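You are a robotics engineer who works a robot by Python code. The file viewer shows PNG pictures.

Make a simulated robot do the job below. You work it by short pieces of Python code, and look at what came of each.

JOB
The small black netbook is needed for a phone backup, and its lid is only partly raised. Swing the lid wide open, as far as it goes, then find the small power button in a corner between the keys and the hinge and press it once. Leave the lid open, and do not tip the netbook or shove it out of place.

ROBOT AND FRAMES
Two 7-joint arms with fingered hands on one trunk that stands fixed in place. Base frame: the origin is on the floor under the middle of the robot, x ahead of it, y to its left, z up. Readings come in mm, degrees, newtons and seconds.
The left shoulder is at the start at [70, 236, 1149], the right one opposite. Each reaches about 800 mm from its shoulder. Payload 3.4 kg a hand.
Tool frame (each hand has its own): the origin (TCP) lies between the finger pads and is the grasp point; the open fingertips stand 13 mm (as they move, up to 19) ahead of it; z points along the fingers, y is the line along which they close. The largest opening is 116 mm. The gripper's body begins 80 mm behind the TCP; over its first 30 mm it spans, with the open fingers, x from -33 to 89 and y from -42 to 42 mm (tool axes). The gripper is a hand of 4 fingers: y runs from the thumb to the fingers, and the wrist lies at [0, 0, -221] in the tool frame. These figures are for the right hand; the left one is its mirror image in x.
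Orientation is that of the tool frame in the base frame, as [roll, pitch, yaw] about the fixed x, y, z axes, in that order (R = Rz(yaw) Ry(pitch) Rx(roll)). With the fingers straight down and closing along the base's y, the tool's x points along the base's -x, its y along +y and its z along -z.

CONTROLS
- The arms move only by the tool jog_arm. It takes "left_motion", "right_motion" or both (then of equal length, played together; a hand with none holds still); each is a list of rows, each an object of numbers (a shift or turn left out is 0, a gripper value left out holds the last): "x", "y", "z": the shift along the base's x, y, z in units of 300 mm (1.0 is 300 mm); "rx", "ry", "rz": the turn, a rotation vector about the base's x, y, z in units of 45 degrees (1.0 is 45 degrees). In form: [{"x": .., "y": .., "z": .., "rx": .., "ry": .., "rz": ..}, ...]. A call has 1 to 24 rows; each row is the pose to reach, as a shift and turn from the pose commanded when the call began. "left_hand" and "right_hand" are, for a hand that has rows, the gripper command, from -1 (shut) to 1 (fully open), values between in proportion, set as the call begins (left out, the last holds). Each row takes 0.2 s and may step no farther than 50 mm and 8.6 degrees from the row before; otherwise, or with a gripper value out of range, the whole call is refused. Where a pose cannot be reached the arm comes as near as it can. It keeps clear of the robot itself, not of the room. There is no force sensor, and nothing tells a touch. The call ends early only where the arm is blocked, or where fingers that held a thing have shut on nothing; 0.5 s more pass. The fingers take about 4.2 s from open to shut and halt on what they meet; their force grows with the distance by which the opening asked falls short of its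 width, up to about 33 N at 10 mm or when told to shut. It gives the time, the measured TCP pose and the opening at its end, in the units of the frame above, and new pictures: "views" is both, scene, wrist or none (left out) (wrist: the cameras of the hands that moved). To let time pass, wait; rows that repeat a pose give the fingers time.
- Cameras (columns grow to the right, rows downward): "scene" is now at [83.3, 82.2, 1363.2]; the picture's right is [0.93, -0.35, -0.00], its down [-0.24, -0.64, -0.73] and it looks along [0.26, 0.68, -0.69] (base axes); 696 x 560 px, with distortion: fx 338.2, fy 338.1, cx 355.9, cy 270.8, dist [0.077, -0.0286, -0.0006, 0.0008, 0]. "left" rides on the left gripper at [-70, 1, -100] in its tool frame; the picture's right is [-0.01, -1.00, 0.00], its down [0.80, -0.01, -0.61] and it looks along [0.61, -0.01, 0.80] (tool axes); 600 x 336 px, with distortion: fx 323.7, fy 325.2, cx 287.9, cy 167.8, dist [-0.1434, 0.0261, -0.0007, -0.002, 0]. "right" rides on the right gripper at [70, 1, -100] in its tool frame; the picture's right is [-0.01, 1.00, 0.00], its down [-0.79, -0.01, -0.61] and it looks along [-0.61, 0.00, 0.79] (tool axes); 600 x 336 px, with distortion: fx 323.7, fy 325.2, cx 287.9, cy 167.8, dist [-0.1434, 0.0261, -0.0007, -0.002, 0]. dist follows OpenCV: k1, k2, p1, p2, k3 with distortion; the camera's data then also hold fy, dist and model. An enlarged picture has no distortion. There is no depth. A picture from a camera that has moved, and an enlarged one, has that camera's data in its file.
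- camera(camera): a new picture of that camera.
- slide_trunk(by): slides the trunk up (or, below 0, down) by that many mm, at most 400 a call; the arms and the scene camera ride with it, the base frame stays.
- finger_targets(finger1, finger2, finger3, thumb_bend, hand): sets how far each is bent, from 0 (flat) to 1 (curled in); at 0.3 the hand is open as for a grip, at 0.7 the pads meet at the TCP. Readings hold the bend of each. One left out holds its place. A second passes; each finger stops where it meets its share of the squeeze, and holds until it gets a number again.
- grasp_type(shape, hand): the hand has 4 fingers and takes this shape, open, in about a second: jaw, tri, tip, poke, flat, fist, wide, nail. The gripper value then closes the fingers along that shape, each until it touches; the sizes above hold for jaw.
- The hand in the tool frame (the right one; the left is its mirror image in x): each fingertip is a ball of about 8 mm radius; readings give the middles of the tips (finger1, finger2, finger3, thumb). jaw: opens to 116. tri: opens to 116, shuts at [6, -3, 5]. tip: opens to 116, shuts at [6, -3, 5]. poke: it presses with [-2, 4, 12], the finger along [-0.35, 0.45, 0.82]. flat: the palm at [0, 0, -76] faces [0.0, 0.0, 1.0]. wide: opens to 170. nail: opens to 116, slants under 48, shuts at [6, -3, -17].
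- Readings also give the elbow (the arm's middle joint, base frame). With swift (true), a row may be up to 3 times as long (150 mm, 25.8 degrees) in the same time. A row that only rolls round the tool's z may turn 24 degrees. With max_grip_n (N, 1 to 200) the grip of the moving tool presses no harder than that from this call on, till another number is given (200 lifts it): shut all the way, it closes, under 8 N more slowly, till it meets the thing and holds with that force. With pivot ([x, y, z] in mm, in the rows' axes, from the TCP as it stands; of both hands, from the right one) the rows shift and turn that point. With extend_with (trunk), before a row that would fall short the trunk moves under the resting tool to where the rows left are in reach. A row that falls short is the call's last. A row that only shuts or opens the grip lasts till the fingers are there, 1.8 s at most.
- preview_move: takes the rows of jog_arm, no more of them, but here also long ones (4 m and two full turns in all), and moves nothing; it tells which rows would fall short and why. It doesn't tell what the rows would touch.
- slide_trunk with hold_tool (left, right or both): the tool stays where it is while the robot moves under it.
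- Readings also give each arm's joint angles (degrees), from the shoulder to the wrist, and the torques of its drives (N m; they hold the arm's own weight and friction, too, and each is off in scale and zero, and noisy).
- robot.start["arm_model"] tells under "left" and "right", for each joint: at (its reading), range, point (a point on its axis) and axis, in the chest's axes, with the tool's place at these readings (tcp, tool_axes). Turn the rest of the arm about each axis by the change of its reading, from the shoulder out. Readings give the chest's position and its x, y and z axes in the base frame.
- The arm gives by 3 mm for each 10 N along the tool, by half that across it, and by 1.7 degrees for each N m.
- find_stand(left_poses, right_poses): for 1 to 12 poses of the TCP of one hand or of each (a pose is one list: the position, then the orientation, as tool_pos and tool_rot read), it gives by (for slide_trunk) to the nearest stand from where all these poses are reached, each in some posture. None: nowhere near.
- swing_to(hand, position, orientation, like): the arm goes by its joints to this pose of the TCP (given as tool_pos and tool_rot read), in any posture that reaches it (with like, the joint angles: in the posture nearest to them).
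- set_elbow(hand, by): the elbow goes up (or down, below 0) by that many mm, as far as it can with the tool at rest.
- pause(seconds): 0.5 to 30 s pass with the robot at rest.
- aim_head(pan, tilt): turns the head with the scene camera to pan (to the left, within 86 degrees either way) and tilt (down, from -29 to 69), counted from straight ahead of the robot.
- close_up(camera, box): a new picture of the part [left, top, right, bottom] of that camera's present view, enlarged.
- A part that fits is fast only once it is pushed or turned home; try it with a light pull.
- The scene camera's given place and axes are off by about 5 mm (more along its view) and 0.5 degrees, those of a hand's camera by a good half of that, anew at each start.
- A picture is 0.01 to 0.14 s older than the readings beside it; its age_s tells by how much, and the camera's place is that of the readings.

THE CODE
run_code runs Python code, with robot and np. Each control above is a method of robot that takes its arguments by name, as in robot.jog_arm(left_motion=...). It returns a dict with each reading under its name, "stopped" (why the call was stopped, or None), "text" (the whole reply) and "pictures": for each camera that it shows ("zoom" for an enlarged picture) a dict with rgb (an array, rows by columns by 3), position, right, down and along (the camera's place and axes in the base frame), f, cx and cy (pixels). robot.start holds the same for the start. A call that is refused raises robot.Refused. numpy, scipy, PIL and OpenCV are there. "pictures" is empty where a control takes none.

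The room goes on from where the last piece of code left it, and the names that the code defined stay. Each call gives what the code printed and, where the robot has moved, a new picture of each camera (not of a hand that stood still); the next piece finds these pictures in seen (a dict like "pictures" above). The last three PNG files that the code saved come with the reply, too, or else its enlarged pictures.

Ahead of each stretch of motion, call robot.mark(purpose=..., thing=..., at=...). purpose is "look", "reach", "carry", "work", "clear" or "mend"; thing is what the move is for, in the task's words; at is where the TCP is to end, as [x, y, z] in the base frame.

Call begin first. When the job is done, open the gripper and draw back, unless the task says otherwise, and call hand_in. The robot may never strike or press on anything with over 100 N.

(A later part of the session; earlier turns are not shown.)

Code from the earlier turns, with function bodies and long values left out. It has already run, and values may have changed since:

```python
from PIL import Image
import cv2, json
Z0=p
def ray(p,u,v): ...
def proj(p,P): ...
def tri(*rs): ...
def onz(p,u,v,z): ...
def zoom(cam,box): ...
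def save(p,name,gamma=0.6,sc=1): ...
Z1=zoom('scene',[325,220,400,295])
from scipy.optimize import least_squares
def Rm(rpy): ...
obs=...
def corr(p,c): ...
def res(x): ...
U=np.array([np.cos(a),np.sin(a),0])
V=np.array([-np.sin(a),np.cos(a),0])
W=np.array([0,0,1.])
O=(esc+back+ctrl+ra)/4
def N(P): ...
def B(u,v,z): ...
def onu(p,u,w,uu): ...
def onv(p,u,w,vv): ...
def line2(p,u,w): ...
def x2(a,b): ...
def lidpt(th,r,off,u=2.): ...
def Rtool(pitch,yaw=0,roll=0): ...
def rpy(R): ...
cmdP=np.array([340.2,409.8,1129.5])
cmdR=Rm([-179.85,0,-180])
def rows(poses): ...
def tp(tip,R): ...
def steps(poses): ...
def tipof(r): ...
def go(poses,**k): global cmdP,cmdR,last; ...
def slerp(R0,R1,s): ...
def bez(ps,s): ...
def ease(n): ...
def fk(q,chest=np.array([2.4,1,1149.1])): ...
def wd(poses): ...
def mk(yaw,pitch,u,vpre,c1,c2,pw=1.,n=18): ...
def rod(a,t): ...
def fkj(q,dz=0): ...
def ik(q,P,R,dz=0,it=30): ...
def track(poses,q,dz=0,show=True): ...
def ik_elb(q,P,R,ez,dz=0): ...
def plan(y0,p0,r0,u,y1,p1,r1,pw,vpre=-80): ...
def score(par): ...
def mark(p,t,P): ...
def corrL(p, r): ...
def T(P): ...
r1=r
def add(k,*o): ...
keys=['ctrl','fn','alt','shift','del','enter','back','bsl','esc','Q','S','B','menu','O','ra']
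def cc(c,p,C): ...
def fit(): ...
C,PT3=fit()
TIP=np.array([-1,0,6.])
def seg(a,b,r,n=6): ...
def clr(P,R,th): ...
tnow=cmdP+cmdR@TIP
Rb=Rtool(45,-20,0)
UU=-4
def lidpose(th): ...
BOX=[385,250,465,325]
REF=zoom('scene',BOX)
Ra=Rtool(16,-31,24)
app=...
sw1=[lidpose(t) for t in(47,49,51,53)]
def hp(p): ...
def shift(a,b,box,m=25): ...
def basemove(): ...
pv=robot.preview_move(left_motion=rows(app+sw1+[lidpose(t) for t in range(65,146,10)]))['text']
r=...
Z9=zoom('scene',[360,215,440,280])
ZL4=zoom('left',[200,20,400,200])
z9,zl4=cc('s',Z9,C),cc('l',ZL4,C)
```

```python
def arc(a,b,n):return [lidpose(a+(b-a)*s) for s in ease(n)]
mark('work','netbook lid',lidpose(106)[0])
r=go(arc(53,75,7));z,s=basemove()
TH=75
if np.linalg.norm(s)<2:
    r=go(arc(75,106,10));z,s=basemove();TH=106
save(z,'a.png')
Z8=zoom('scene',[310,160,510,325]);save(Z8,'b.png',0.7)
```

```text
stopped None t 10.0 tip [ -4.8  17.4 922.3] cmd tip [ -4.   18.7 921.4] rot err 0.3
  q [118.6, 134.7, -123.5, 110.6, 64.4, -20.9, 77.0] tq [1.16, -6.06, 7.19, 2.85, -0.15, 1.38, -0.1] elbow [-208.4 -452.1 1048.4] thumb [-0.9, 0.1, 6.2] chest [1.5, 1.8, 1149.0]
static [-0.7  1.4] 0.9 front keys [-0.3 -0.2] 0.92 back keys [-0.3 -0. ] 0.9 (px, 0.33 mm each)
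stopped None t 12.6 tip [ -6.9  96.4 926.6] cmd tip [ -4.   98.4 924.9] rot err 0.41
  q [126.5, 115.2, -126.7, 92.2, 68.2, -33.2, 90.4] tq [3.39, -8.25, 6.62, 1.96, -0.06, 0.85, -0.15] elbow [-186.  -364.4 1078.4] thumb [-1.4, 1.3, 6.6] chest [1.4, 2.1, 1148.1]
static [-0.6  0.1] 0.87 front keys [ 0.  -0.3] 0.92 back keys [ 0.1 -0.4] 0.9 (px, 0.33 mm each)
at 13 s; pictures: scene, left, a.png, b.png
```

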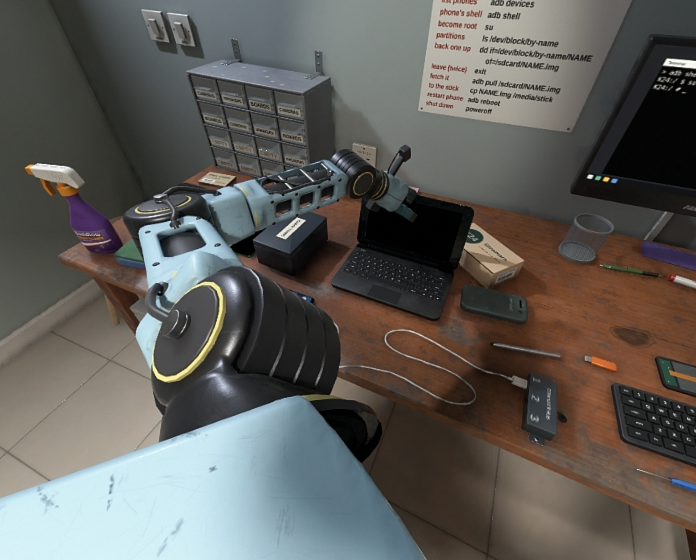

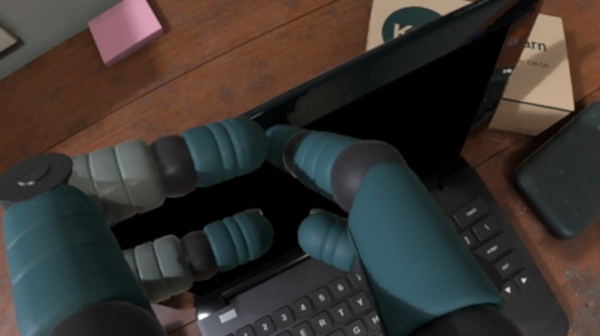

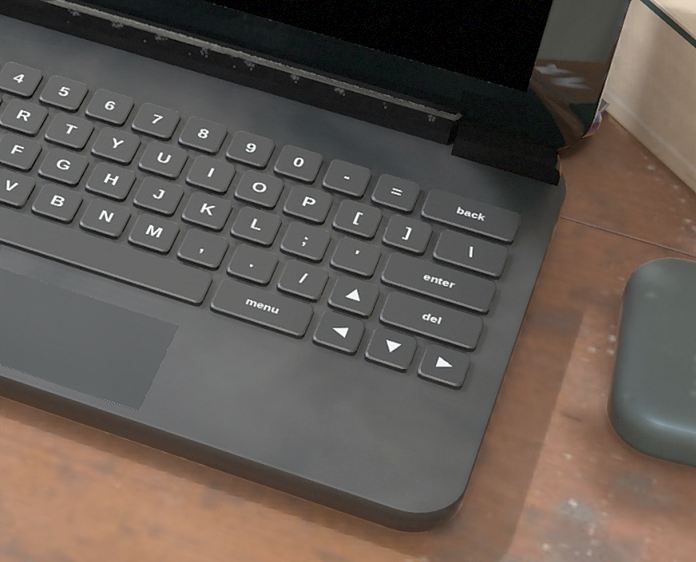

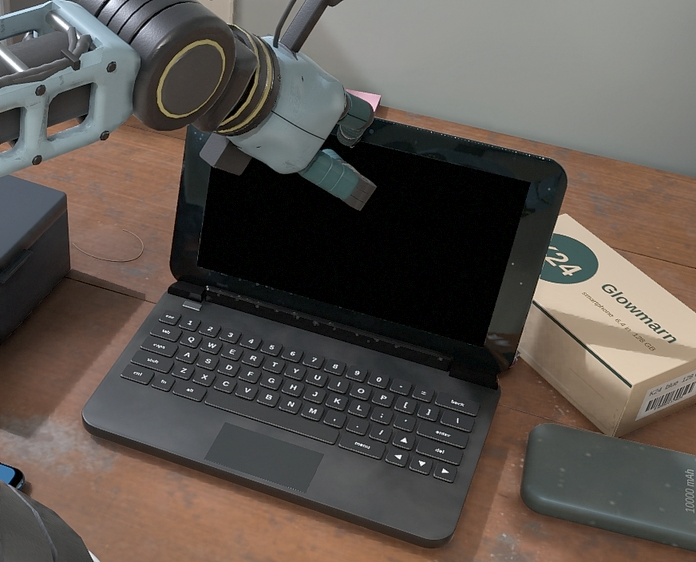

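```python
Z9=zoom('scene',[390,175,480,250]);save(Z9,'a.png',0.55)
ZL5=zoom('left',[200,0,520,180]);ZL5['Rt']=Rm(r['left_tool_rot']);save(ZL5,'b.png',0.5,2)
ZL6=zoom('left',[180,246,340,336]);ZL6['Rt']=Rm(r['left_tool_rot']);save(ZL6,'c.png',0.6,2)
z9,zl5=cc('s',Z9,C),cc('l',ZL5,C)
for th in(103,106):print(th,[proj(z9,lidpt(th,162,0,u)).round().tolist() for u in(0,40,80)],[(2*proj(zl5,lidpt(th,162,0,u))).round().tolist() for u in(0,20,40)])
print(proj(z9,tipof(r)),2*proj(zl5,tipof(r)))
print('box corner',N(tri(ray(cc('s',Z0,C),525,127),ray(zl4,485/2,40/2))[0]),N(PT3['boxc']))
```

```text
103 [[191.0, 152.0], [316.0, 181.0], [446.0, 212.0]] [[315.0, 423.0], [475.0, 343.0], [633.0, 264.0]]
106 [[198.0, 145.0], [322.0, 174.0], [451.0, 204.0]] [[285.0, 376.0], [440.0, 299.0], [592.0, 223.0]]
[160.30094276 184.56228353] [291.30582887 525.20396584]
box corner [ 84.1 158.5 816.3] [219.5  50.5 817.3]
at 13 s; pictures: a.png, b.png, c.png
```

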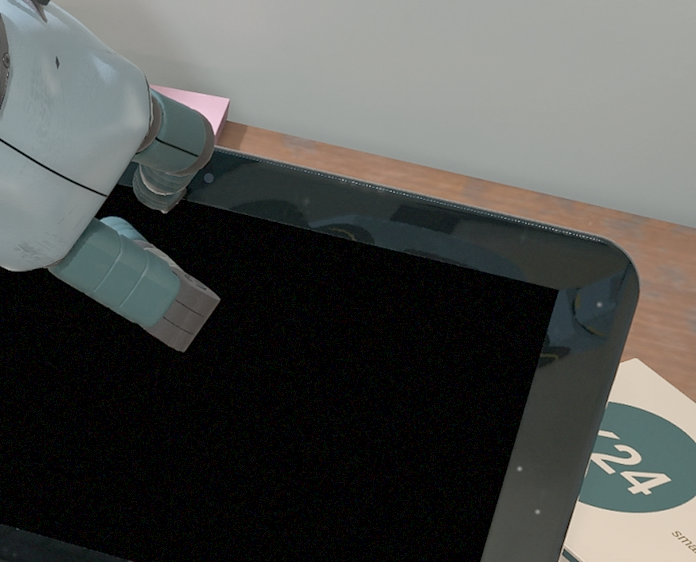

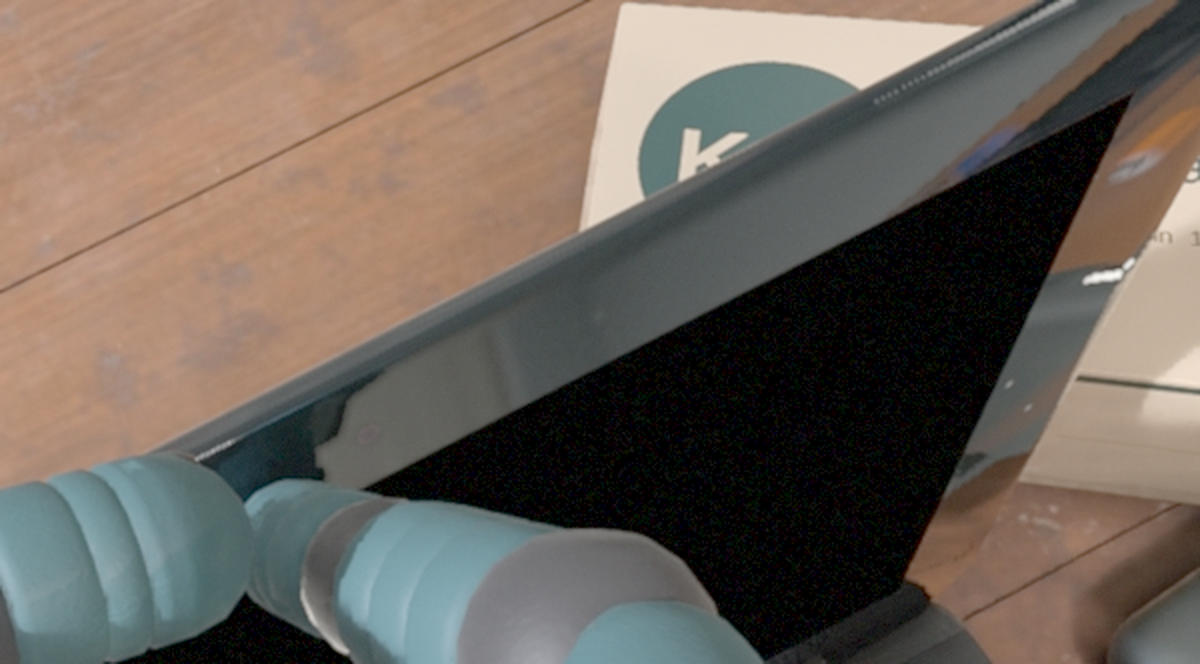

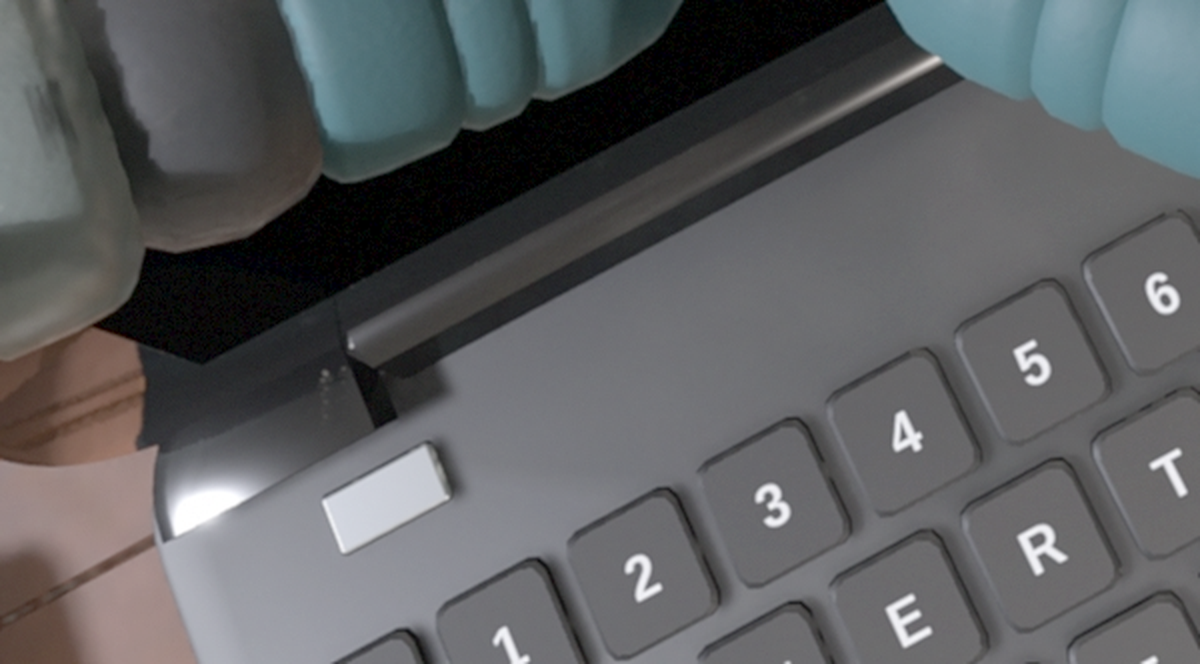

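```python
mark('work','netbook lid',lidpose(130)[0])
LB=[420,190,530,290];LREF=zoom('scene',LB)
for th in(113,118,122,125,128,131,134):
    r=go([lidpose(TH+(th-TH)*s) for s in(0.55,1)]);TH=th
    z,s=basemove()
    if np.linalg.norm(s)>1.5:break
print(TH)
save(z,'a.png')
Z8=zoom('scene',[310,160,530,335]);save(Z8,'b.png',0.7)
```

```text
stopped None t 14.4 tip [ -4.5 115.  921.4] cmd tip [ -4.  115.9 919.8] rot err 0.22
  q [127.4, 109.6, -129.4, 86.1, 72.6, -33.3, 91.2] tq [2.9, -7.84, 6.56, 2.18, -0.06, 0.7, -0.16] elbow [-177.  -342.  1092.3] thumb [-1.4, 1.3, 6.6] chest [1.9, 2.4, 1148.1]
static [-0.6  0. ] 0.86 front keys [-0.2 -0.1] 0.93 back keys [-0.1 -0.4] 0.89 (px, 0.33 mm each)
stopped None t 15.2 tip [ -4.2 126.9 915.3] cmd tip [ -4.  127.9 914.8] rot err 0.29
  q [122.2, 104.1, -128.9, 81.8, 76.8, -31.1, 93.7] tq [3.59, -8.07, 6.3, 1.12, -0.13, 0.66, -0.11] elbow [-169.1 -323.5 1109.3] thumb [-1.5, 0.6, 6.6] chest [2.1, 3.0, 1149.0]
static [-0.5 -0.8] 0.81 front keys [-0.3 -0.1] 0.93 back keys [-0.1 -0.4] 0.9 (px, 0.33 mm each)
stopped None t 16.0 tip [ -3.4 135.9 911.8] cmd tip [ -4.  137.2 910.1] rot err 0.23
  q [119.0, 100.3, -129.0, 77.7, 82.8, -29.2, 92.1] tq [4.04, -7.44, 6.61, 0.67, -0.01, 0.58, -0.08] elbow [-161.1 -316.4 1124. ] thumb [-1.5, 0.6, 6.6] chest [3.0, 2.7, 1150.1]
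static [-1.9  2.3] 0.8 front keys [-0.  -0.1] 0.93 back keys [ 0.3 -0.4] 0.9 (px, 0.33 mm each)
stopped None t 16.8 tip [ -5.1 141.4 906.6] cmd tip [ -4.  143.9 906.1] rot err 0.24
  q [118.5, 97.7, -130.4, 75.0, 85.1, -29.0, 92.7] tq [4.23, -6.98, 5.92, 0.06, -0.05, 0.66, -0.1] elbow [-153.1 -305.7 1123.3] thumb [-1.1, 1.2, 5.2] chest [3.1, 2.7, 1150.1]
static [-2.1  1.7] 0.8 front keys [ 0.5 -0. ] 0.92 back keys [ 0.1 -0.3] 0.89 (px, 0.33 mm each)
stopped None t 17.5 tip [ -4.9 147.8 902. ] cmd tip [ -4.  150.4 901.8] rot err 0.07
  q [118.0, 94.6, -132.5, 71.4, 90.6, -27.9, 90.7] tq [4.83, -7.39, 5.94, 0.06, 0.03, 0.6, -0.19] elbow [-145.2 -298.4 1130.9] thumb [-1.1, 1.2, 5.2] chest [3.1, 2.8, 1150.1]
static [-1.9  1.7] 0.77 front keys [0.5 0.2] 0.93 back keys [ 0.2 -0.4] 0.88 (px, 0.33 mm each)
stopped None t 18.5 tip [ -4.6 154.7 896.6] cmd tip [ -4.  156.7 897.2] rot err 0.18
  q [116.7, 91.2, -134.2, 67.4, 96.3, -27.2, 88.8] tq [5.45, -6.43, 5.46, -0.34, -0.13, 0.54, -0.12] elbow [-134.9 -287.1 1138.6] thumb [-1.3, -0.1, 5.3] chest [2.9, 2.4, 1150.1]
static [-2.4  1.6] 0.73 front keys [ 2.6 -8.3] 0.78 back keys [ 1.7 -4.4] 0.82 (px, 0.33 mm each)
131
at 18 s; pictures: scene, left, a.png, b.png
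```

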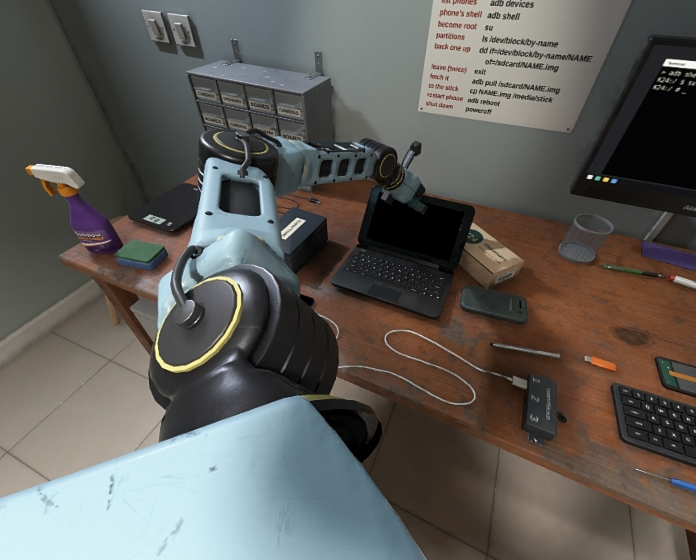

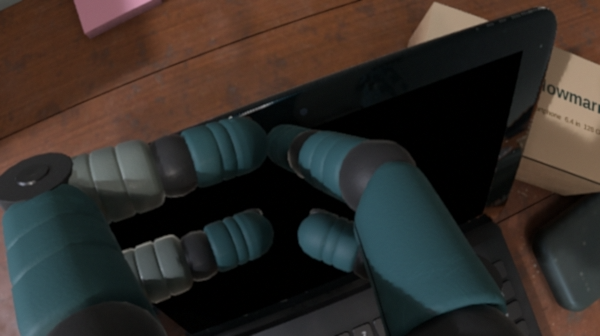

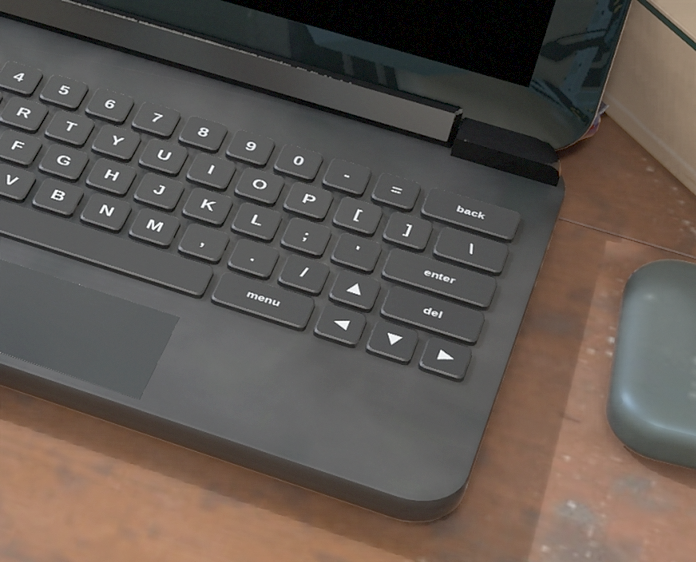

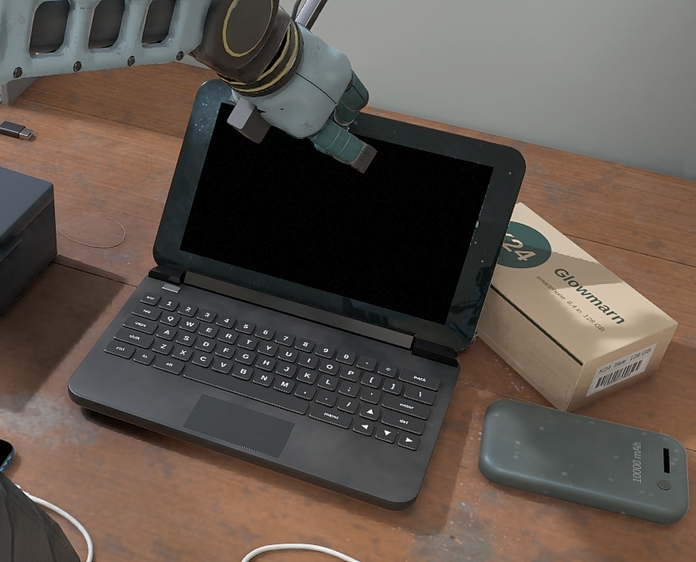

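```python
for k,a,b in[('2',(393,276),(642,577)),('3',(437,289),(772,506)),('4',(482,302),(906,433)),('5',(528,316),(1031,363)),('6',(574,330),(1161,294)),('R',(488,340),(1044,548))]:
    add(k,('s',Z1,*a),('l',ZL6,b[0]/2,b[1]/2));keys.append(k)
for k,b in[('back',(947,275)),('enter',(1064,344)),('del',(1139,374)),('bsl',(1019,293))]:add(k,('l',ZL4,b[0]/2,b[1]/2))
add('btn',('s',Z1,354,224),('l',ZL6,385/2,497/2))
C,PT3=fit()
for k in('esc','Q','2','3','6','back','ctrl','btn'):print(k,N(PT3[k]))
zl6=cc('l',ZL6,C);zk=PT3['2'][2]
for n,a,b,zz in[('b1',322,502,zk),('b2',425,444,zk),('b3',449,497,zk),('b4',342,553,zk),('block foot',300,470,zk-1.5),('key1 back',485,580,zk)]:print(n,N(onz(zl6,a/2,b/2,zz)))
Rp=Rtool(72,-15,0)
bn=N(PT3['btn'])
tl=lidpt(125,149,-8,UU)
path2=[tp(lidpt(t,149,-8,UU),cmdR) for t in(129.7,128,125)]+[tp(bez([tl,B(-12,112,918),B(bn[0]+5,46,885),B(bn[0],44,bn[2]+8+22)],s),slerp(cmdR,Rp,s)) for s in np.sin(np.arange(1,12)/11*1.35)/np.sin(1.35)]
print(steps(path2))
for p in path2:print(N(p[0]+p[1]@TIP),clr(*p,129))
track(path2,np.array(r['left_joint angles']))
print(robot.preview_move(left_motion=rows(path2+[tp(B(bn[0],44,bn[2]+3),Rp)]))['text'])
```

```text
10.075975566617034 [[ 5.6   6.89 -8.6  -0.58 -0.32 -0.23]
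 [ 1.2  -1.55  1.15  0.25  0.17  0.03]
 [-0.24 -2.    0.14 -0.13 -0.01 -0.06]]
esc [-108.3   26.5  778.7]
Q [-83.3   9.9 778.7]
2 [-74.7  26.1 778.8]
3 [-58.5  26.3 778.8]
6 [ -9.3  26.8 778.7]
back [112.7  27.  778.8]
ctrl [-103.1  -40.4  778.7]
btn [-97.9  46.1 778.7]
b1 [-104.6   48.8  778.8]
b2 [-91.4  49.2 778.8]
b3 [-91.1  43.  778.8]
b4 [-104.5   43.   778.8]
block foot [-106.1   53.   777.3]
key1 back [-90.8  33.4 778.8]
[(3, 0.0), (4, 0.0), (8, 0.0), (15, 3.6), (19, 3.6), (21, 3.5), (22, 3.3), (22, 3.1), (20, 2.8), (18, 2.5), (16, 2.2), (13, 1.8), (11, 1.4), (8, 1.0)]
[ -4.  154.  899.3] {'tip': -1.8, 'thumb': 10.7, 'f1': 20.3, 'f2': 19.3, 'f3': 25.3, 'cam': 98.8}
[ -4.  150.4 901.8] {'tip': 2.6, 'thumb': 15.1, 'f1': 24.4, 'f2': 23.7, 'f3': 29.7, 'cam': 102.4}
[ -4.  143.9 906.1] {'tip': 10.4, 'thumb': 22.9, 'f1': 31.7, 'f2': 31.5, 'f3': 37.5, 'cam': 108.8}
[-10.2 130.5 908.5] {'tip': 22.3, 'thumb': 34.3, 'f1': 41.5, 'f2': 44.7, 'f3': 50.6, 'cam': 114.8}
[-21.2 115.2 906.7] {'tip': 33.0, 'thumb': 44.6, 'f1': 50.9, 'f2': 56.5, 'f3': 62.3, 'cam': 117.6}
[-35.1  99.6 901. ] {'tip': 41.6, 'thumb': 52.8, 'f1': 58.2, 'f2': 66.1, 'f3': 71.8, 'cam': 117.4}
[-49.9  84.8 892.1] {'tip': 47.5, 'thumb': 58.1, 'f1': 62.8, 'f2': 72.8, 'f3': 78.3, 'cam': 114.4}
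[-63.8  72.  880.6] {'tip': 50.2, 'thumb': 60.4, 'f1': 64.3, 'f2': 76.3, 'f3': 81.7, 'cam': 109.1}
[-75.6  61.6 867.4] {'tip': 50.0, 'thumb': 59.7, 'f1': 63.0, 'f2': 76.7, 'f3': 81.9, 'cam': 102.3}
[-84.8  53.9 853.4] {'tip': 47.1, 'thumb': 56.4, 'f1': 59.0, 'f2': 74.3, 'f3': 79.4, 'cam': 94.5}
[-91.2  48.8 839.7] {'tip': 42.5, 'thumb': 51.4, 'f1': 53.4, 'f2': 70.0, 'f3': 74.9, 'cam': 85.8}
[-95.1  45.8 827.1] {'tip': 36.9, 'thumb': 45.4, 'f1': 46.9, 'f2': 64.7, 'f3': 69.5, 'cam': 76.7}
[-97.1  44.4 816.6] {'tip': 31.4, 'thumb': 39.5, 'f1': 40.7, 'f2': 59.2, 'f3': 64.0, 'cam': 68.4}
[-97.9  44.  808.7] {'tip': 26.7, 'thumb': 34.8, 'f1': 35.7, 'f2': 54.7, 'f3': 59.5, 'cam': 61.9}
1 [ 116   90 -135   66   99  -27   87] 0.0 elb [-131. -286. 1140.] wr [-6.100e+01 -1.000e+00  1.056e+03]
2 [ 117   92 -134   68   96  -28   89] 0.0 elb [-136. -289. 1137.] wr [ -61.   -5. 1058.]
3 [ 118   94 -132   71   91  -30   91] 0.0 elb [-143. -296. 1133.] wr [ -61.  -11. 1062.]
4 [ 120   96 -129   73   87  -37   93] 0.0 elb [-149. -303. 1129.] wr [ -62.  -16. 1075.]
5 [ 120   99 -127   75   84  -43   94] 0.0 elb [-156. -311. 1124.] wr [ -69.  -22. 1082.]
6 [ 120  101 -125   77   83  -48   94] 0.0 elb [-162. -318. 1119.] wr [ -78.  -28. 1085.]
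7 [ 120  103 -123   77   83  -52   93] 0.0 elb [-167. -325. 1115.] wr [ -88.  -33. 1083.]
8 [ 119  105 -123   77   83  -54   92] 0.0 elb [-171. -330. 1113.] wr [ -98.  -36. 1078.]
9 [ 119  105 -124   76   84  -56   91] 0.0 elb [-172. -332. 1112.] wr [-106.  -37. 1070.]
10 [ 118  105 -125   75   85  -56   91] 0.0 elb [-172. -331. 1112.] wr [-112.  -37. 1060.]
11 [ 118  104 -128   73   87  -56   90] 0.0 elb [-169. -328. 1113.] wr [-115.  -35. 1050.]
12 [ 118  102 -130   71   89  -55   89] 0.0 elb [-165. -323. 1116.] wr [-117.  -31. 1040.]
13 [ 117  100 -133   69   92  -54   89] 0.0 elb [-161. -317. 1118.] wr [-117.  -28. 1031.]
14 [ 117   99 -136   67   94  -53   88] 0.0 elb [-156. -311. 1121.] wr [-116.  -25. 1025.]
every row is in reach
left fingertips at the last pose, as now bent (base frame): [[354.0, 730.0, 814.0], [323.0, 711.0, 802.0], [335.0, 690.0, 802.0], [353.0, 714.0, 782.0]]
at 18 s; pictures: scene
```

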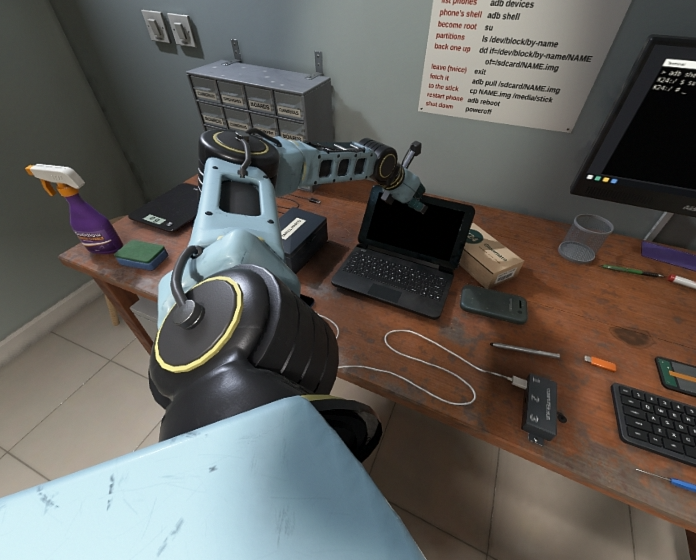

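```python
LTILT=zoom('scene',LB)
mark('reach','power button',path2[-1][0])
r=go(path2);r3=r
z,s=basemove()
LOPEN=zoom('scene',LB)
Z10=zoom('scene',[330,210,400,275]);save(Z10,'a.png',0.6,1.5)
ZL7=zoom('left',[190,60,390,250]);ZL7['Rt']=Rm(r['left_tool_rot']);save(ZL7,'b.png',0.6,2)
print(r['left_fingertips'])
```

```text
stopped None t 21.8 tip [-100.4   41.8  808.5] cmd tip [-97.9  44.  808.7] rot err 0.28
  q [104.0, 99.5, -124.2, 70.0, 94.7, -51.7, 90.0] tq [2.93, -3.3, 5.81, 0.24, -0.06, 0.36, -0.14] elbow [-162.  -316.8 1130.6] thumb [-1.3, 1.4, 6.1] chest [3.0, 3.0, 1150.2]
static [-1.9  2. ] 0.81 front keys [0.4 0.2] 0.94 back keys [ 0.8 -0.3] 0.88 (px, 0.33 mm each)
[[-19.6, 13.1, -21.3], [19.0, 11.9, -20.0], [20.3, -12.0, -21.1], [-1.3, 1.4, 6.1]]
at 22 s; pictures: scene, left, a.png, b.png
```

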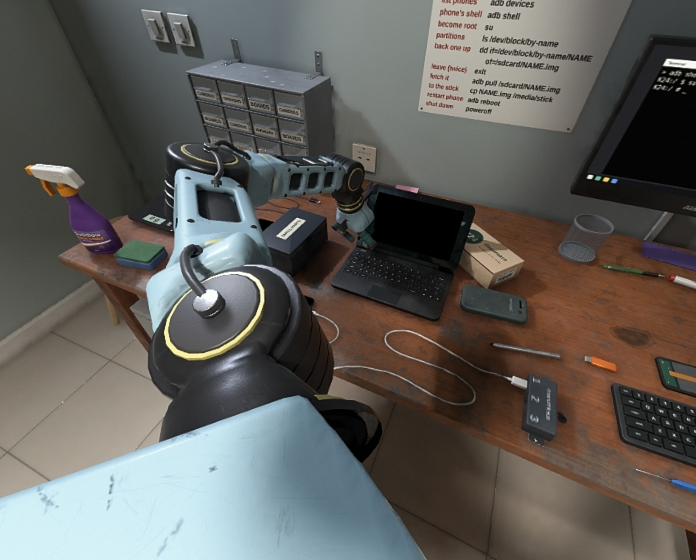

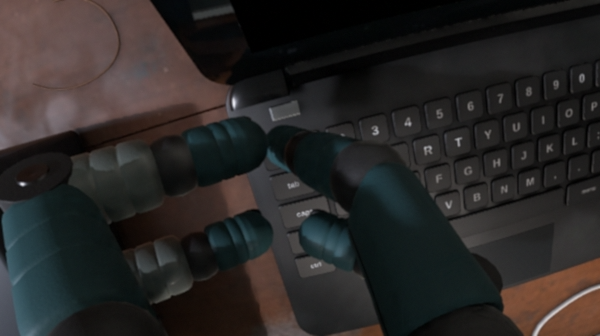

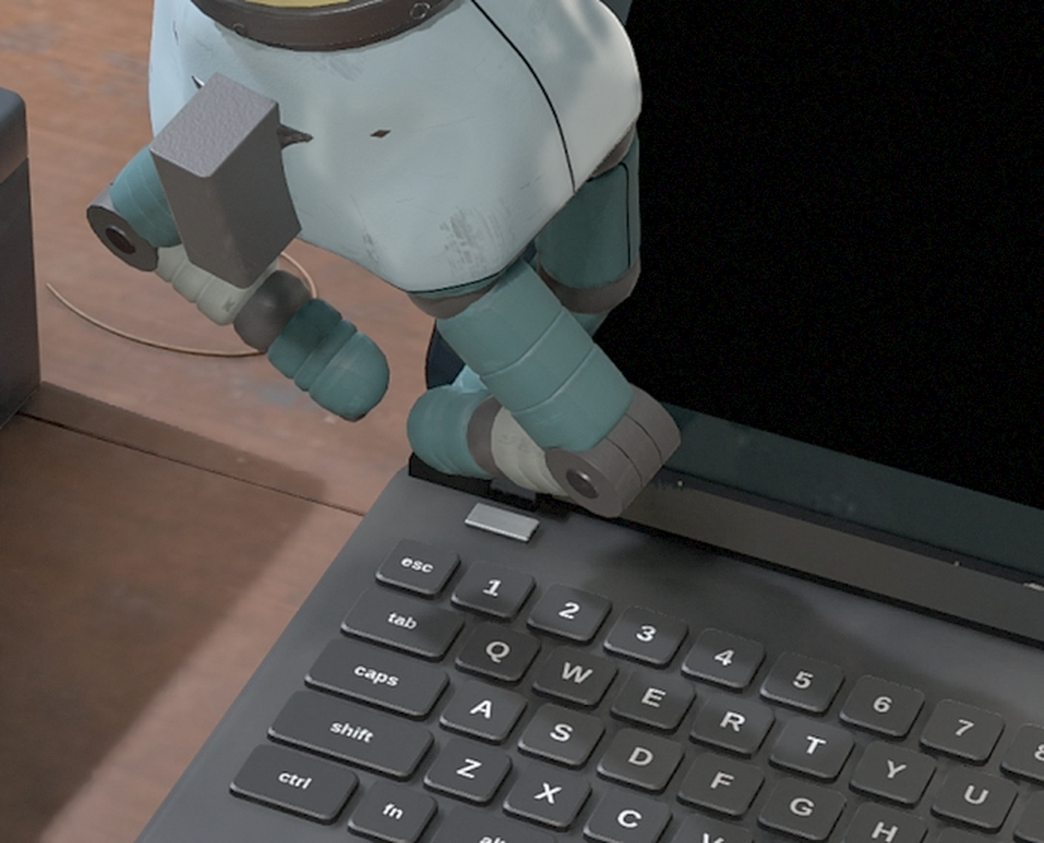

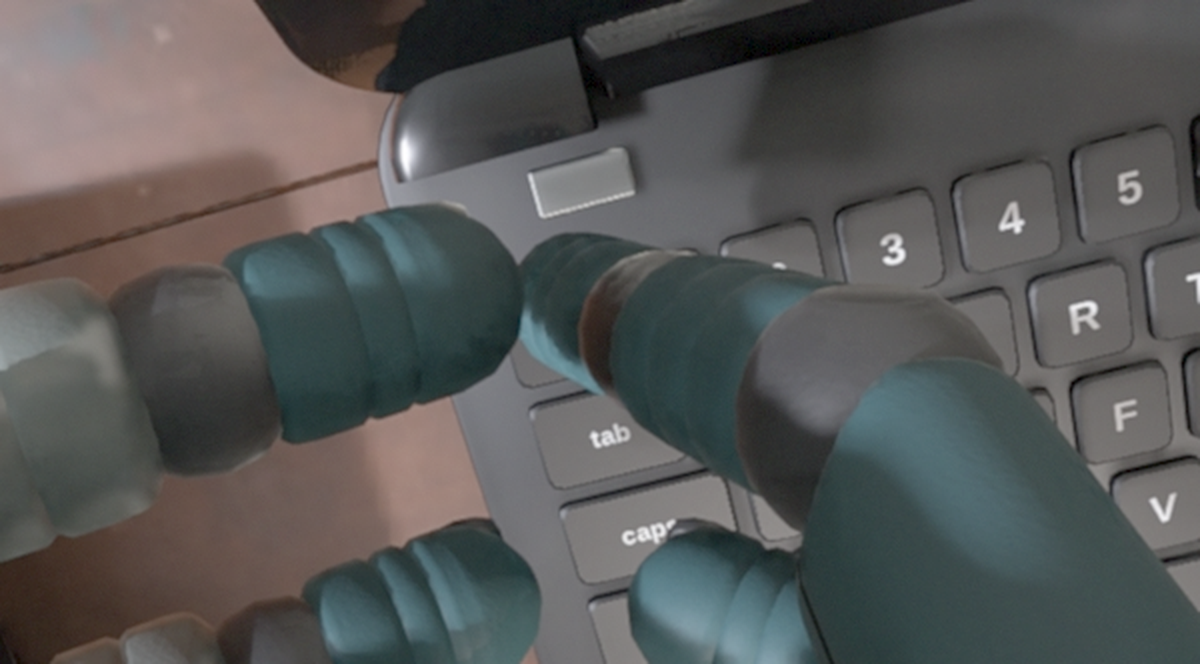

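```python
for k,a,b in[('3',None,(892,250)),('4',None,(1012,219)),('5',None,(1129,188)),('R',None,(1083,317)),('F',(483,376),(1126,416)),('V',(473,411),(1163,508)),('tab',(297,281),(609,436)),('btn',None,(582,182))]:
    if a:add(k,('s',Z1,*a));keys.append(k)
    add(k,('l',ZL7,b[0]/2,b[1]/2))
print('before',2*proj(cc('l',ZL7,C),PT3['btn']),2*proj(cc('l',ZL7,C),PT3['5']))
C,PT3=fit()
for k in('esc','tab','3','5','V','back','btn'):print(k,N(PT3[k]))
zl7=cc('l',ZL7,C);tip=tipof(r3)
print('tip proj',2*proj(zl7,tip),'raw',2*proj(ZL7,tip),'radius px',2*8*zl7['f']/((tip-zl7['position'])@zl7['along']))
# camera position from the keys alone
ks=[(k,u,w) for k in obs for c,p,u,w in obs[k] if p is ZL7]
def f(x):
    q=corr(zl7,x);return np.concatenate([proj(q,PT3[k])-(u,w) for k,u,w in ks]+[x[3:]/0.3])
s=least_squares(f,np.zeros(6));print(s.x.round(2),s.cost)
zk=PT3['3'][2]
for n,a,b,zz in[('b1',530,172,zk),('b2',624,147,zk),('b3',635,192,zk),('b4',541,218,zk),('block foot',560,140,zk-1.5),('key2 back',770,229,zk)]:print(n,N(onz(zl7,a/2,b/2,zz)))
im=cv2.resize((255*(ZL7['rgb']/255.)**0.6).astype(np.uint8),None,fx=2,fy=2)
R3=Rm(r3['left_tool_rot'])
for t in r3['left_fingertips']:
    P=np.array(r3['left_tool_pos'])+R3@np.array(t)
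    for cam,col in((zl7,(255,0,0)),(ZL7,(255,255,0))):
        cv2.circle(im,tuple(int(v) for v in 2*proj(cam,P)),int(16*cam['f']/((P-cam['position'])@cam['along'])),col,1)
Image.fromarray(im).save('a.png')
```

```text
before [580.93781781 191.0089767 ] [1124.5408833  194.5340038]
10.553867170502087 [[ 5.78  7.04 -9.01 -0.57 -0.35 -0.21]
 [ 2.13 -1.19  1.55  0.23  0.03  0.04]
 [-0.1  -1.87  0.18 -0.12 -0.03 -0.07]]
esc [-108.3   27.1  778.4]
tab [-103.6   10.   778.5]
3 [-58.6  27.  778.5]
5 [-25.8  27.5 778.5]
V [-25.5 -22.7 778.4]
back [112.5  27.8 778.5]
btn [-98.   46.9 778.2]
tip proj [570.51881308 276.26046104] raw [584.61112925 285.428729  ] radius px 71.16927333096703
[-0.1   0.06 -0.03 -0.02 -0.01  0.03] 0.39691230782526565
b1 [-104.4   50.2  778.5]
b2 [-91.2  50.3 778.5]
b3 [-91.2  44.  778.5]
b4 [-104.6   43.7  778.5]
block foot [-99.4  53.2 777. ]
key2 back [-74.4  34.3 778.5]
at 22 s; pictures: a.png
```

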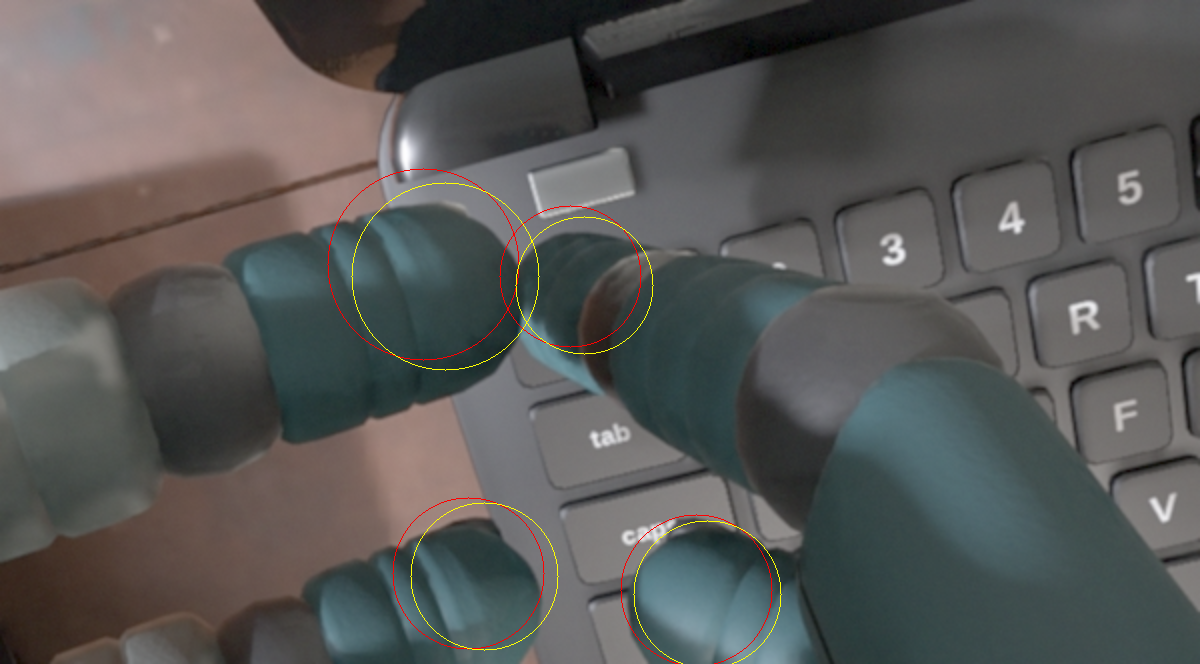

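```python
o,d=ray(zl7,585/2,300/2);tv=o+d*np.linalg.norm(tip-o)
print('visual tip',N(tv),'read tip',N(tip))
delta=B(-98,45.3,778.4+8+5)-tv;print(N(delta+O))
P0=cmdP.copy()
seq=[(P0+np.array([delta[0]*a,delta[1]*a,delta[2]*b]),cmdR) for a,b in((0.55,0.4),(0.9,0.77),(1,1))]
mark('reach','power button',seq[-1][0])
r=go(seq);r4=r
ZL8=zoom('left',[190,60,390,250]);ZL8['Rt']=Rm(r['left_tool_rot']);save(ZL8,'b.png',0.6,2)
Z11=zoom('scene',[330,215,400,280]);save(Z11,'a.png',0.6,1.5)
print(r['left_fingertips'])
```

```text
visual tip [-99.5  38.9 809.2] read tip [-100.4   41.8  808.5]
[  1.5   6.4 -17.8]
stopped None t 22.7 tip [-98.6  49.1 789.7] cmd tip [-96.4  50.4 790.9] rot err 0.29
  q [102.2, 95.0, -129.1, 65.3, 101.6, -47.1, 87.4] tq [3.47, -3.92, 4.8, -0.62, -0.02, 0.36, -0.1] elbow [-147.6 -301.9 1130.4] thumb [-1.3, 1.4, 6.1] chest [3.0, 3.0, 1150.2]
[[-19.6, 13.1, -21.3], [19.0, 11.9, -20.0], [20.3, -12.0, -21.1], [-1.3, 1.4, 6.1]]
at 23 s; pictures: scene, left, b.png, a.png
```

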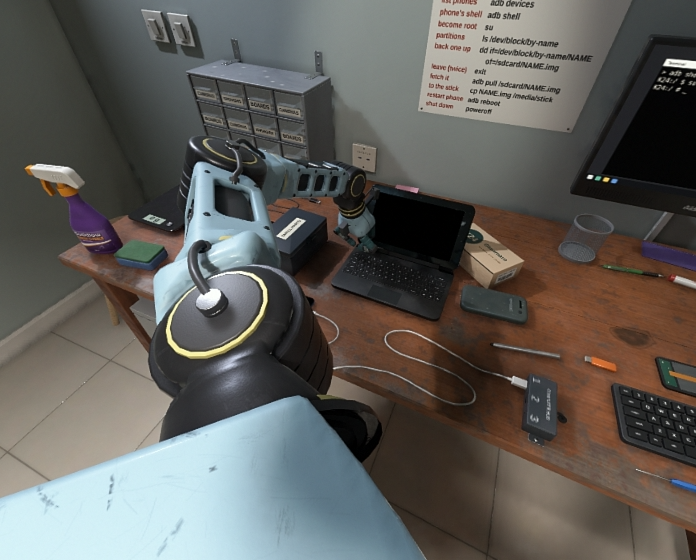

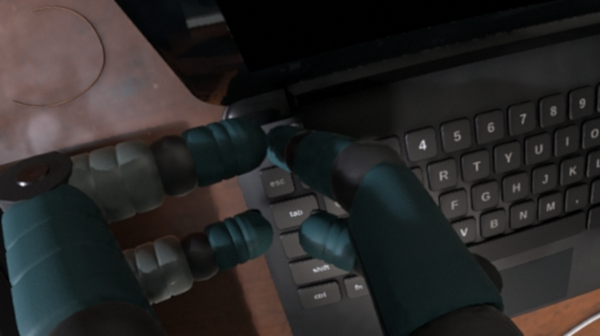

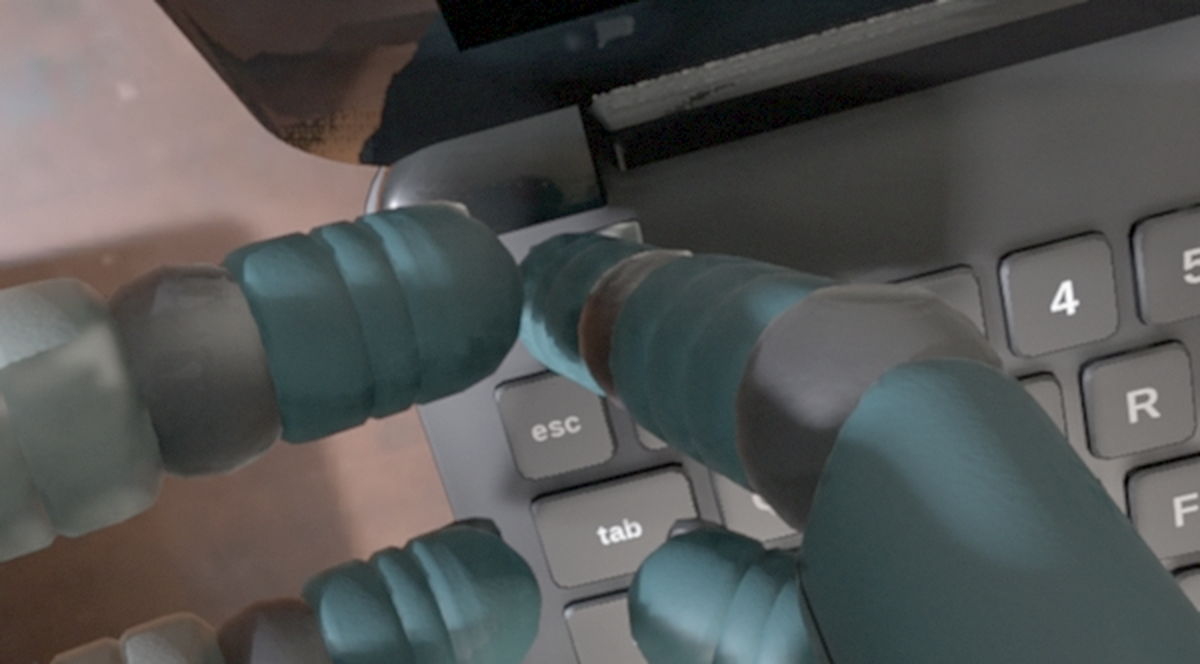

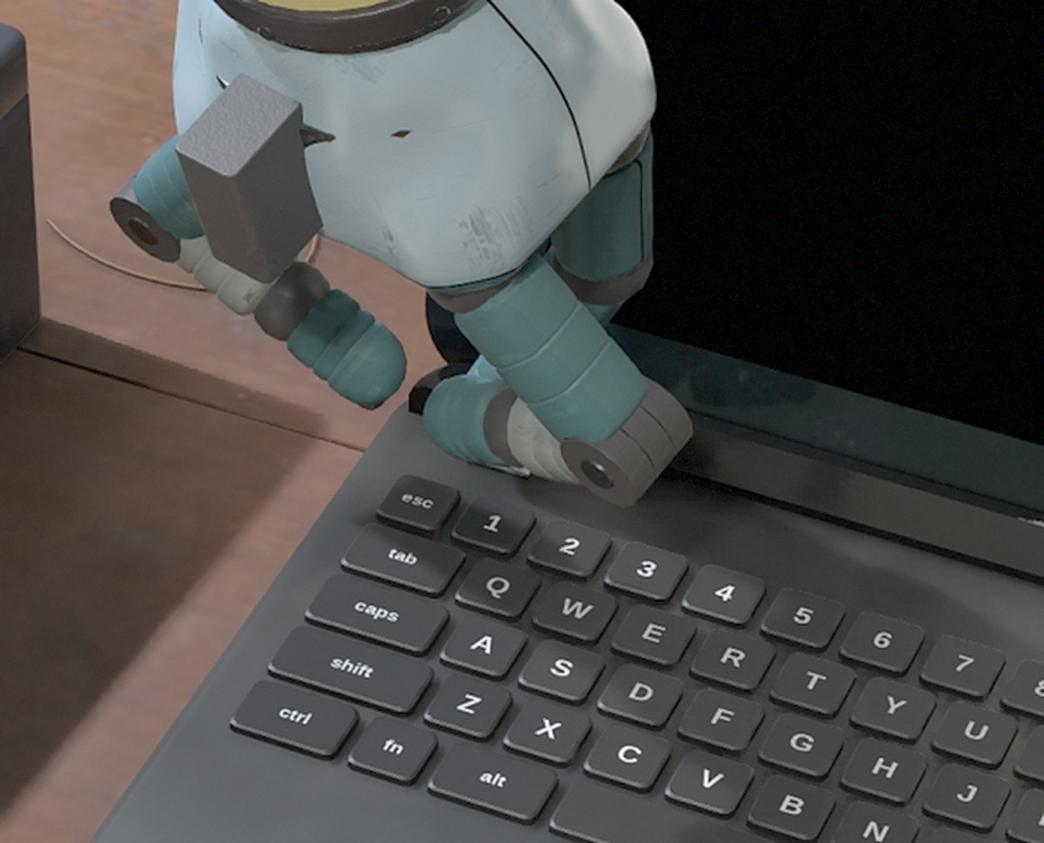

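```python
zl8=cc('l',ZL8,C)
ks=[('esc',555,428),('tab',619,531),('4',1064,299),('R',1142,404),('F',1185,511)]
def pnp(cam,ks,sc,w=0.3):
    def f(x):
        q=corr(cam,x);return np.concatenate([proj(q,PT3[k])-(u/sc,v/sc) for k,u,v in ks]+[x[3:]/w,x[:3]/5])
    s=least_squares(f,np.zeros(6));print('pnp',s.x.round(2),round(s.cost,2));return corr(cam,s.x)
zl8=pnp(zl8,ks,2)
z11=pnp(cc('s',Z11,C),[('esc',417,500),('tab',402,557),('4',724,593),('R',732,658),('ctrl',295,715),('V',709,779)],1.5)
tip4=tipof(r4);o,d=ray(zl8,585/2,300/2);tv=o+d*np.linalg.norm(tip4-cc('l',ZL8,C)['position'])
print('visual tip',N(tv),'read',N(tip4))
R4=Rm(r4['left_tool_rot']);P4=np.array(r4['left_tool_pos'])
for i,a,b in((1,(369,369),(465,598)),(2,(461,417),(704,600))):
    print(i,N(tri(ray(z11,a[0]/1.5,a[1]/1.5),ray(zl8,b[0]/2,b[1]/2))[0]),N(P4+R4@np.array(r4['left_fingertips'][i])))
```

```text
pnp [-1.84  1.09  0.18 -0.04 -0.02 -0.1 ] 1.95
pnp [ 0.21 -0.55 -0.56  0.02 -0.04  0.04] 0.64
visual tip [-99.1  45.7 790.5] read [-98.6  49.1 789.7]
1 [-117.6   23.6  811.6] [-115.7   25.4  808.3]
2 [-94.2  17.2 812.2] [-93.   17.7 808.8]
at 23 s; pictures: none, as the robot has not moved
```

```python
Pp=cmdP.copy();lat=1.0*U-1.2*V
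J=fkj(np.array(r4['left_joint angles']))[3];jz=J[2]*0.2
print('Nm per N up',(-jz).round(3))
sig=np.array([0.8,0.8,0.6,0.6,0.08,0.06,0.05])
def force(r):
    dt=np.array(r['left_joint torques'])-np.array(r4['left_joint torques']);return float((-jz/sig)@(dt/sig)/((jz/sig)@(jz/sig)))
D=8.5
mark('work','power button',Pp+lat-D*W)
r=go([(Pp+lat*a-d*W,cmdR) for a,d in((0.8,3),(1,6),(1,D))])
for _ in range(2):
    short=D-(tip4[2]-tipof(r)[2]);F=force(r);print('D',D,'short',round(short,1),'F',round(F,1))
    if short>2.2 or F>6:break
    D+=2;r=go([(Pp+lat-D*W,cmdR)])
print('final D',D,'short',round(D-(tip4[2]-tipof(r)[2]),1),'F',round(force(r),1))
r5=r
ZL9=zoom('left',[190,60,390,250]);ZL9['Rt']=Rm(r['left_tool_rot'])
Z12=zoom('scene',[330,215,400,280])
up=[(Pp+lat+z*W-v*V,cmdR) for z,v in((0,0),(12,2),(26,6))]
mark('clear','power button',up[-1][0])
r=go(up)
save(ZL9,'a.png',0.6,2);save(Z12,'b.png',0.6,1.5)
Z13=zoom('scene',[310,160,530,335]);save(Z13,'c.png',0.7)
```

```text
Nm per N up [-0.283  0.101 -0.323  0.077 -0.002 -0.069 -0.   ]
stopped None t 23.6 tip [-95.3  46.7 786.1] cmd tip [-95.4  49.2 782.4] rot err 0.36
  q [101.3, 94.2, -130.2, 65.3, 102.7, -45.2, 87.7] tq [2.31, -2.92, 2.78, -0.65, 0.1, -0.16, -0.15] elbow [-145.9 -300.3 1132.4] thumb [-1.5, 1.8, 4.6] chest [2.6, 2.2, 1150.3]
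D 8.5 short 4.9 F 7.0
final D 8.5 short 4.9 F 7.0
stopped None t 24.8 tip [-94.5  39.9 815. ] cmd tip [-95.4  43.2 816.9] rot err 0.48
  q [102.9, 99.9, -121.8, 71.4, 93.4, -52.9, 91.2] tq [3.49, -3.34, 5.76, 0.2, 0.04, 0.18, -0.14] elbow [-161.1 -315.9 1129.5] thumb [-1.0, -0.5, 5.7] chest [2.9, 3.0, 1150.2]
at 25 s; pictures: scene, left, a.png, b.png, c.png
```

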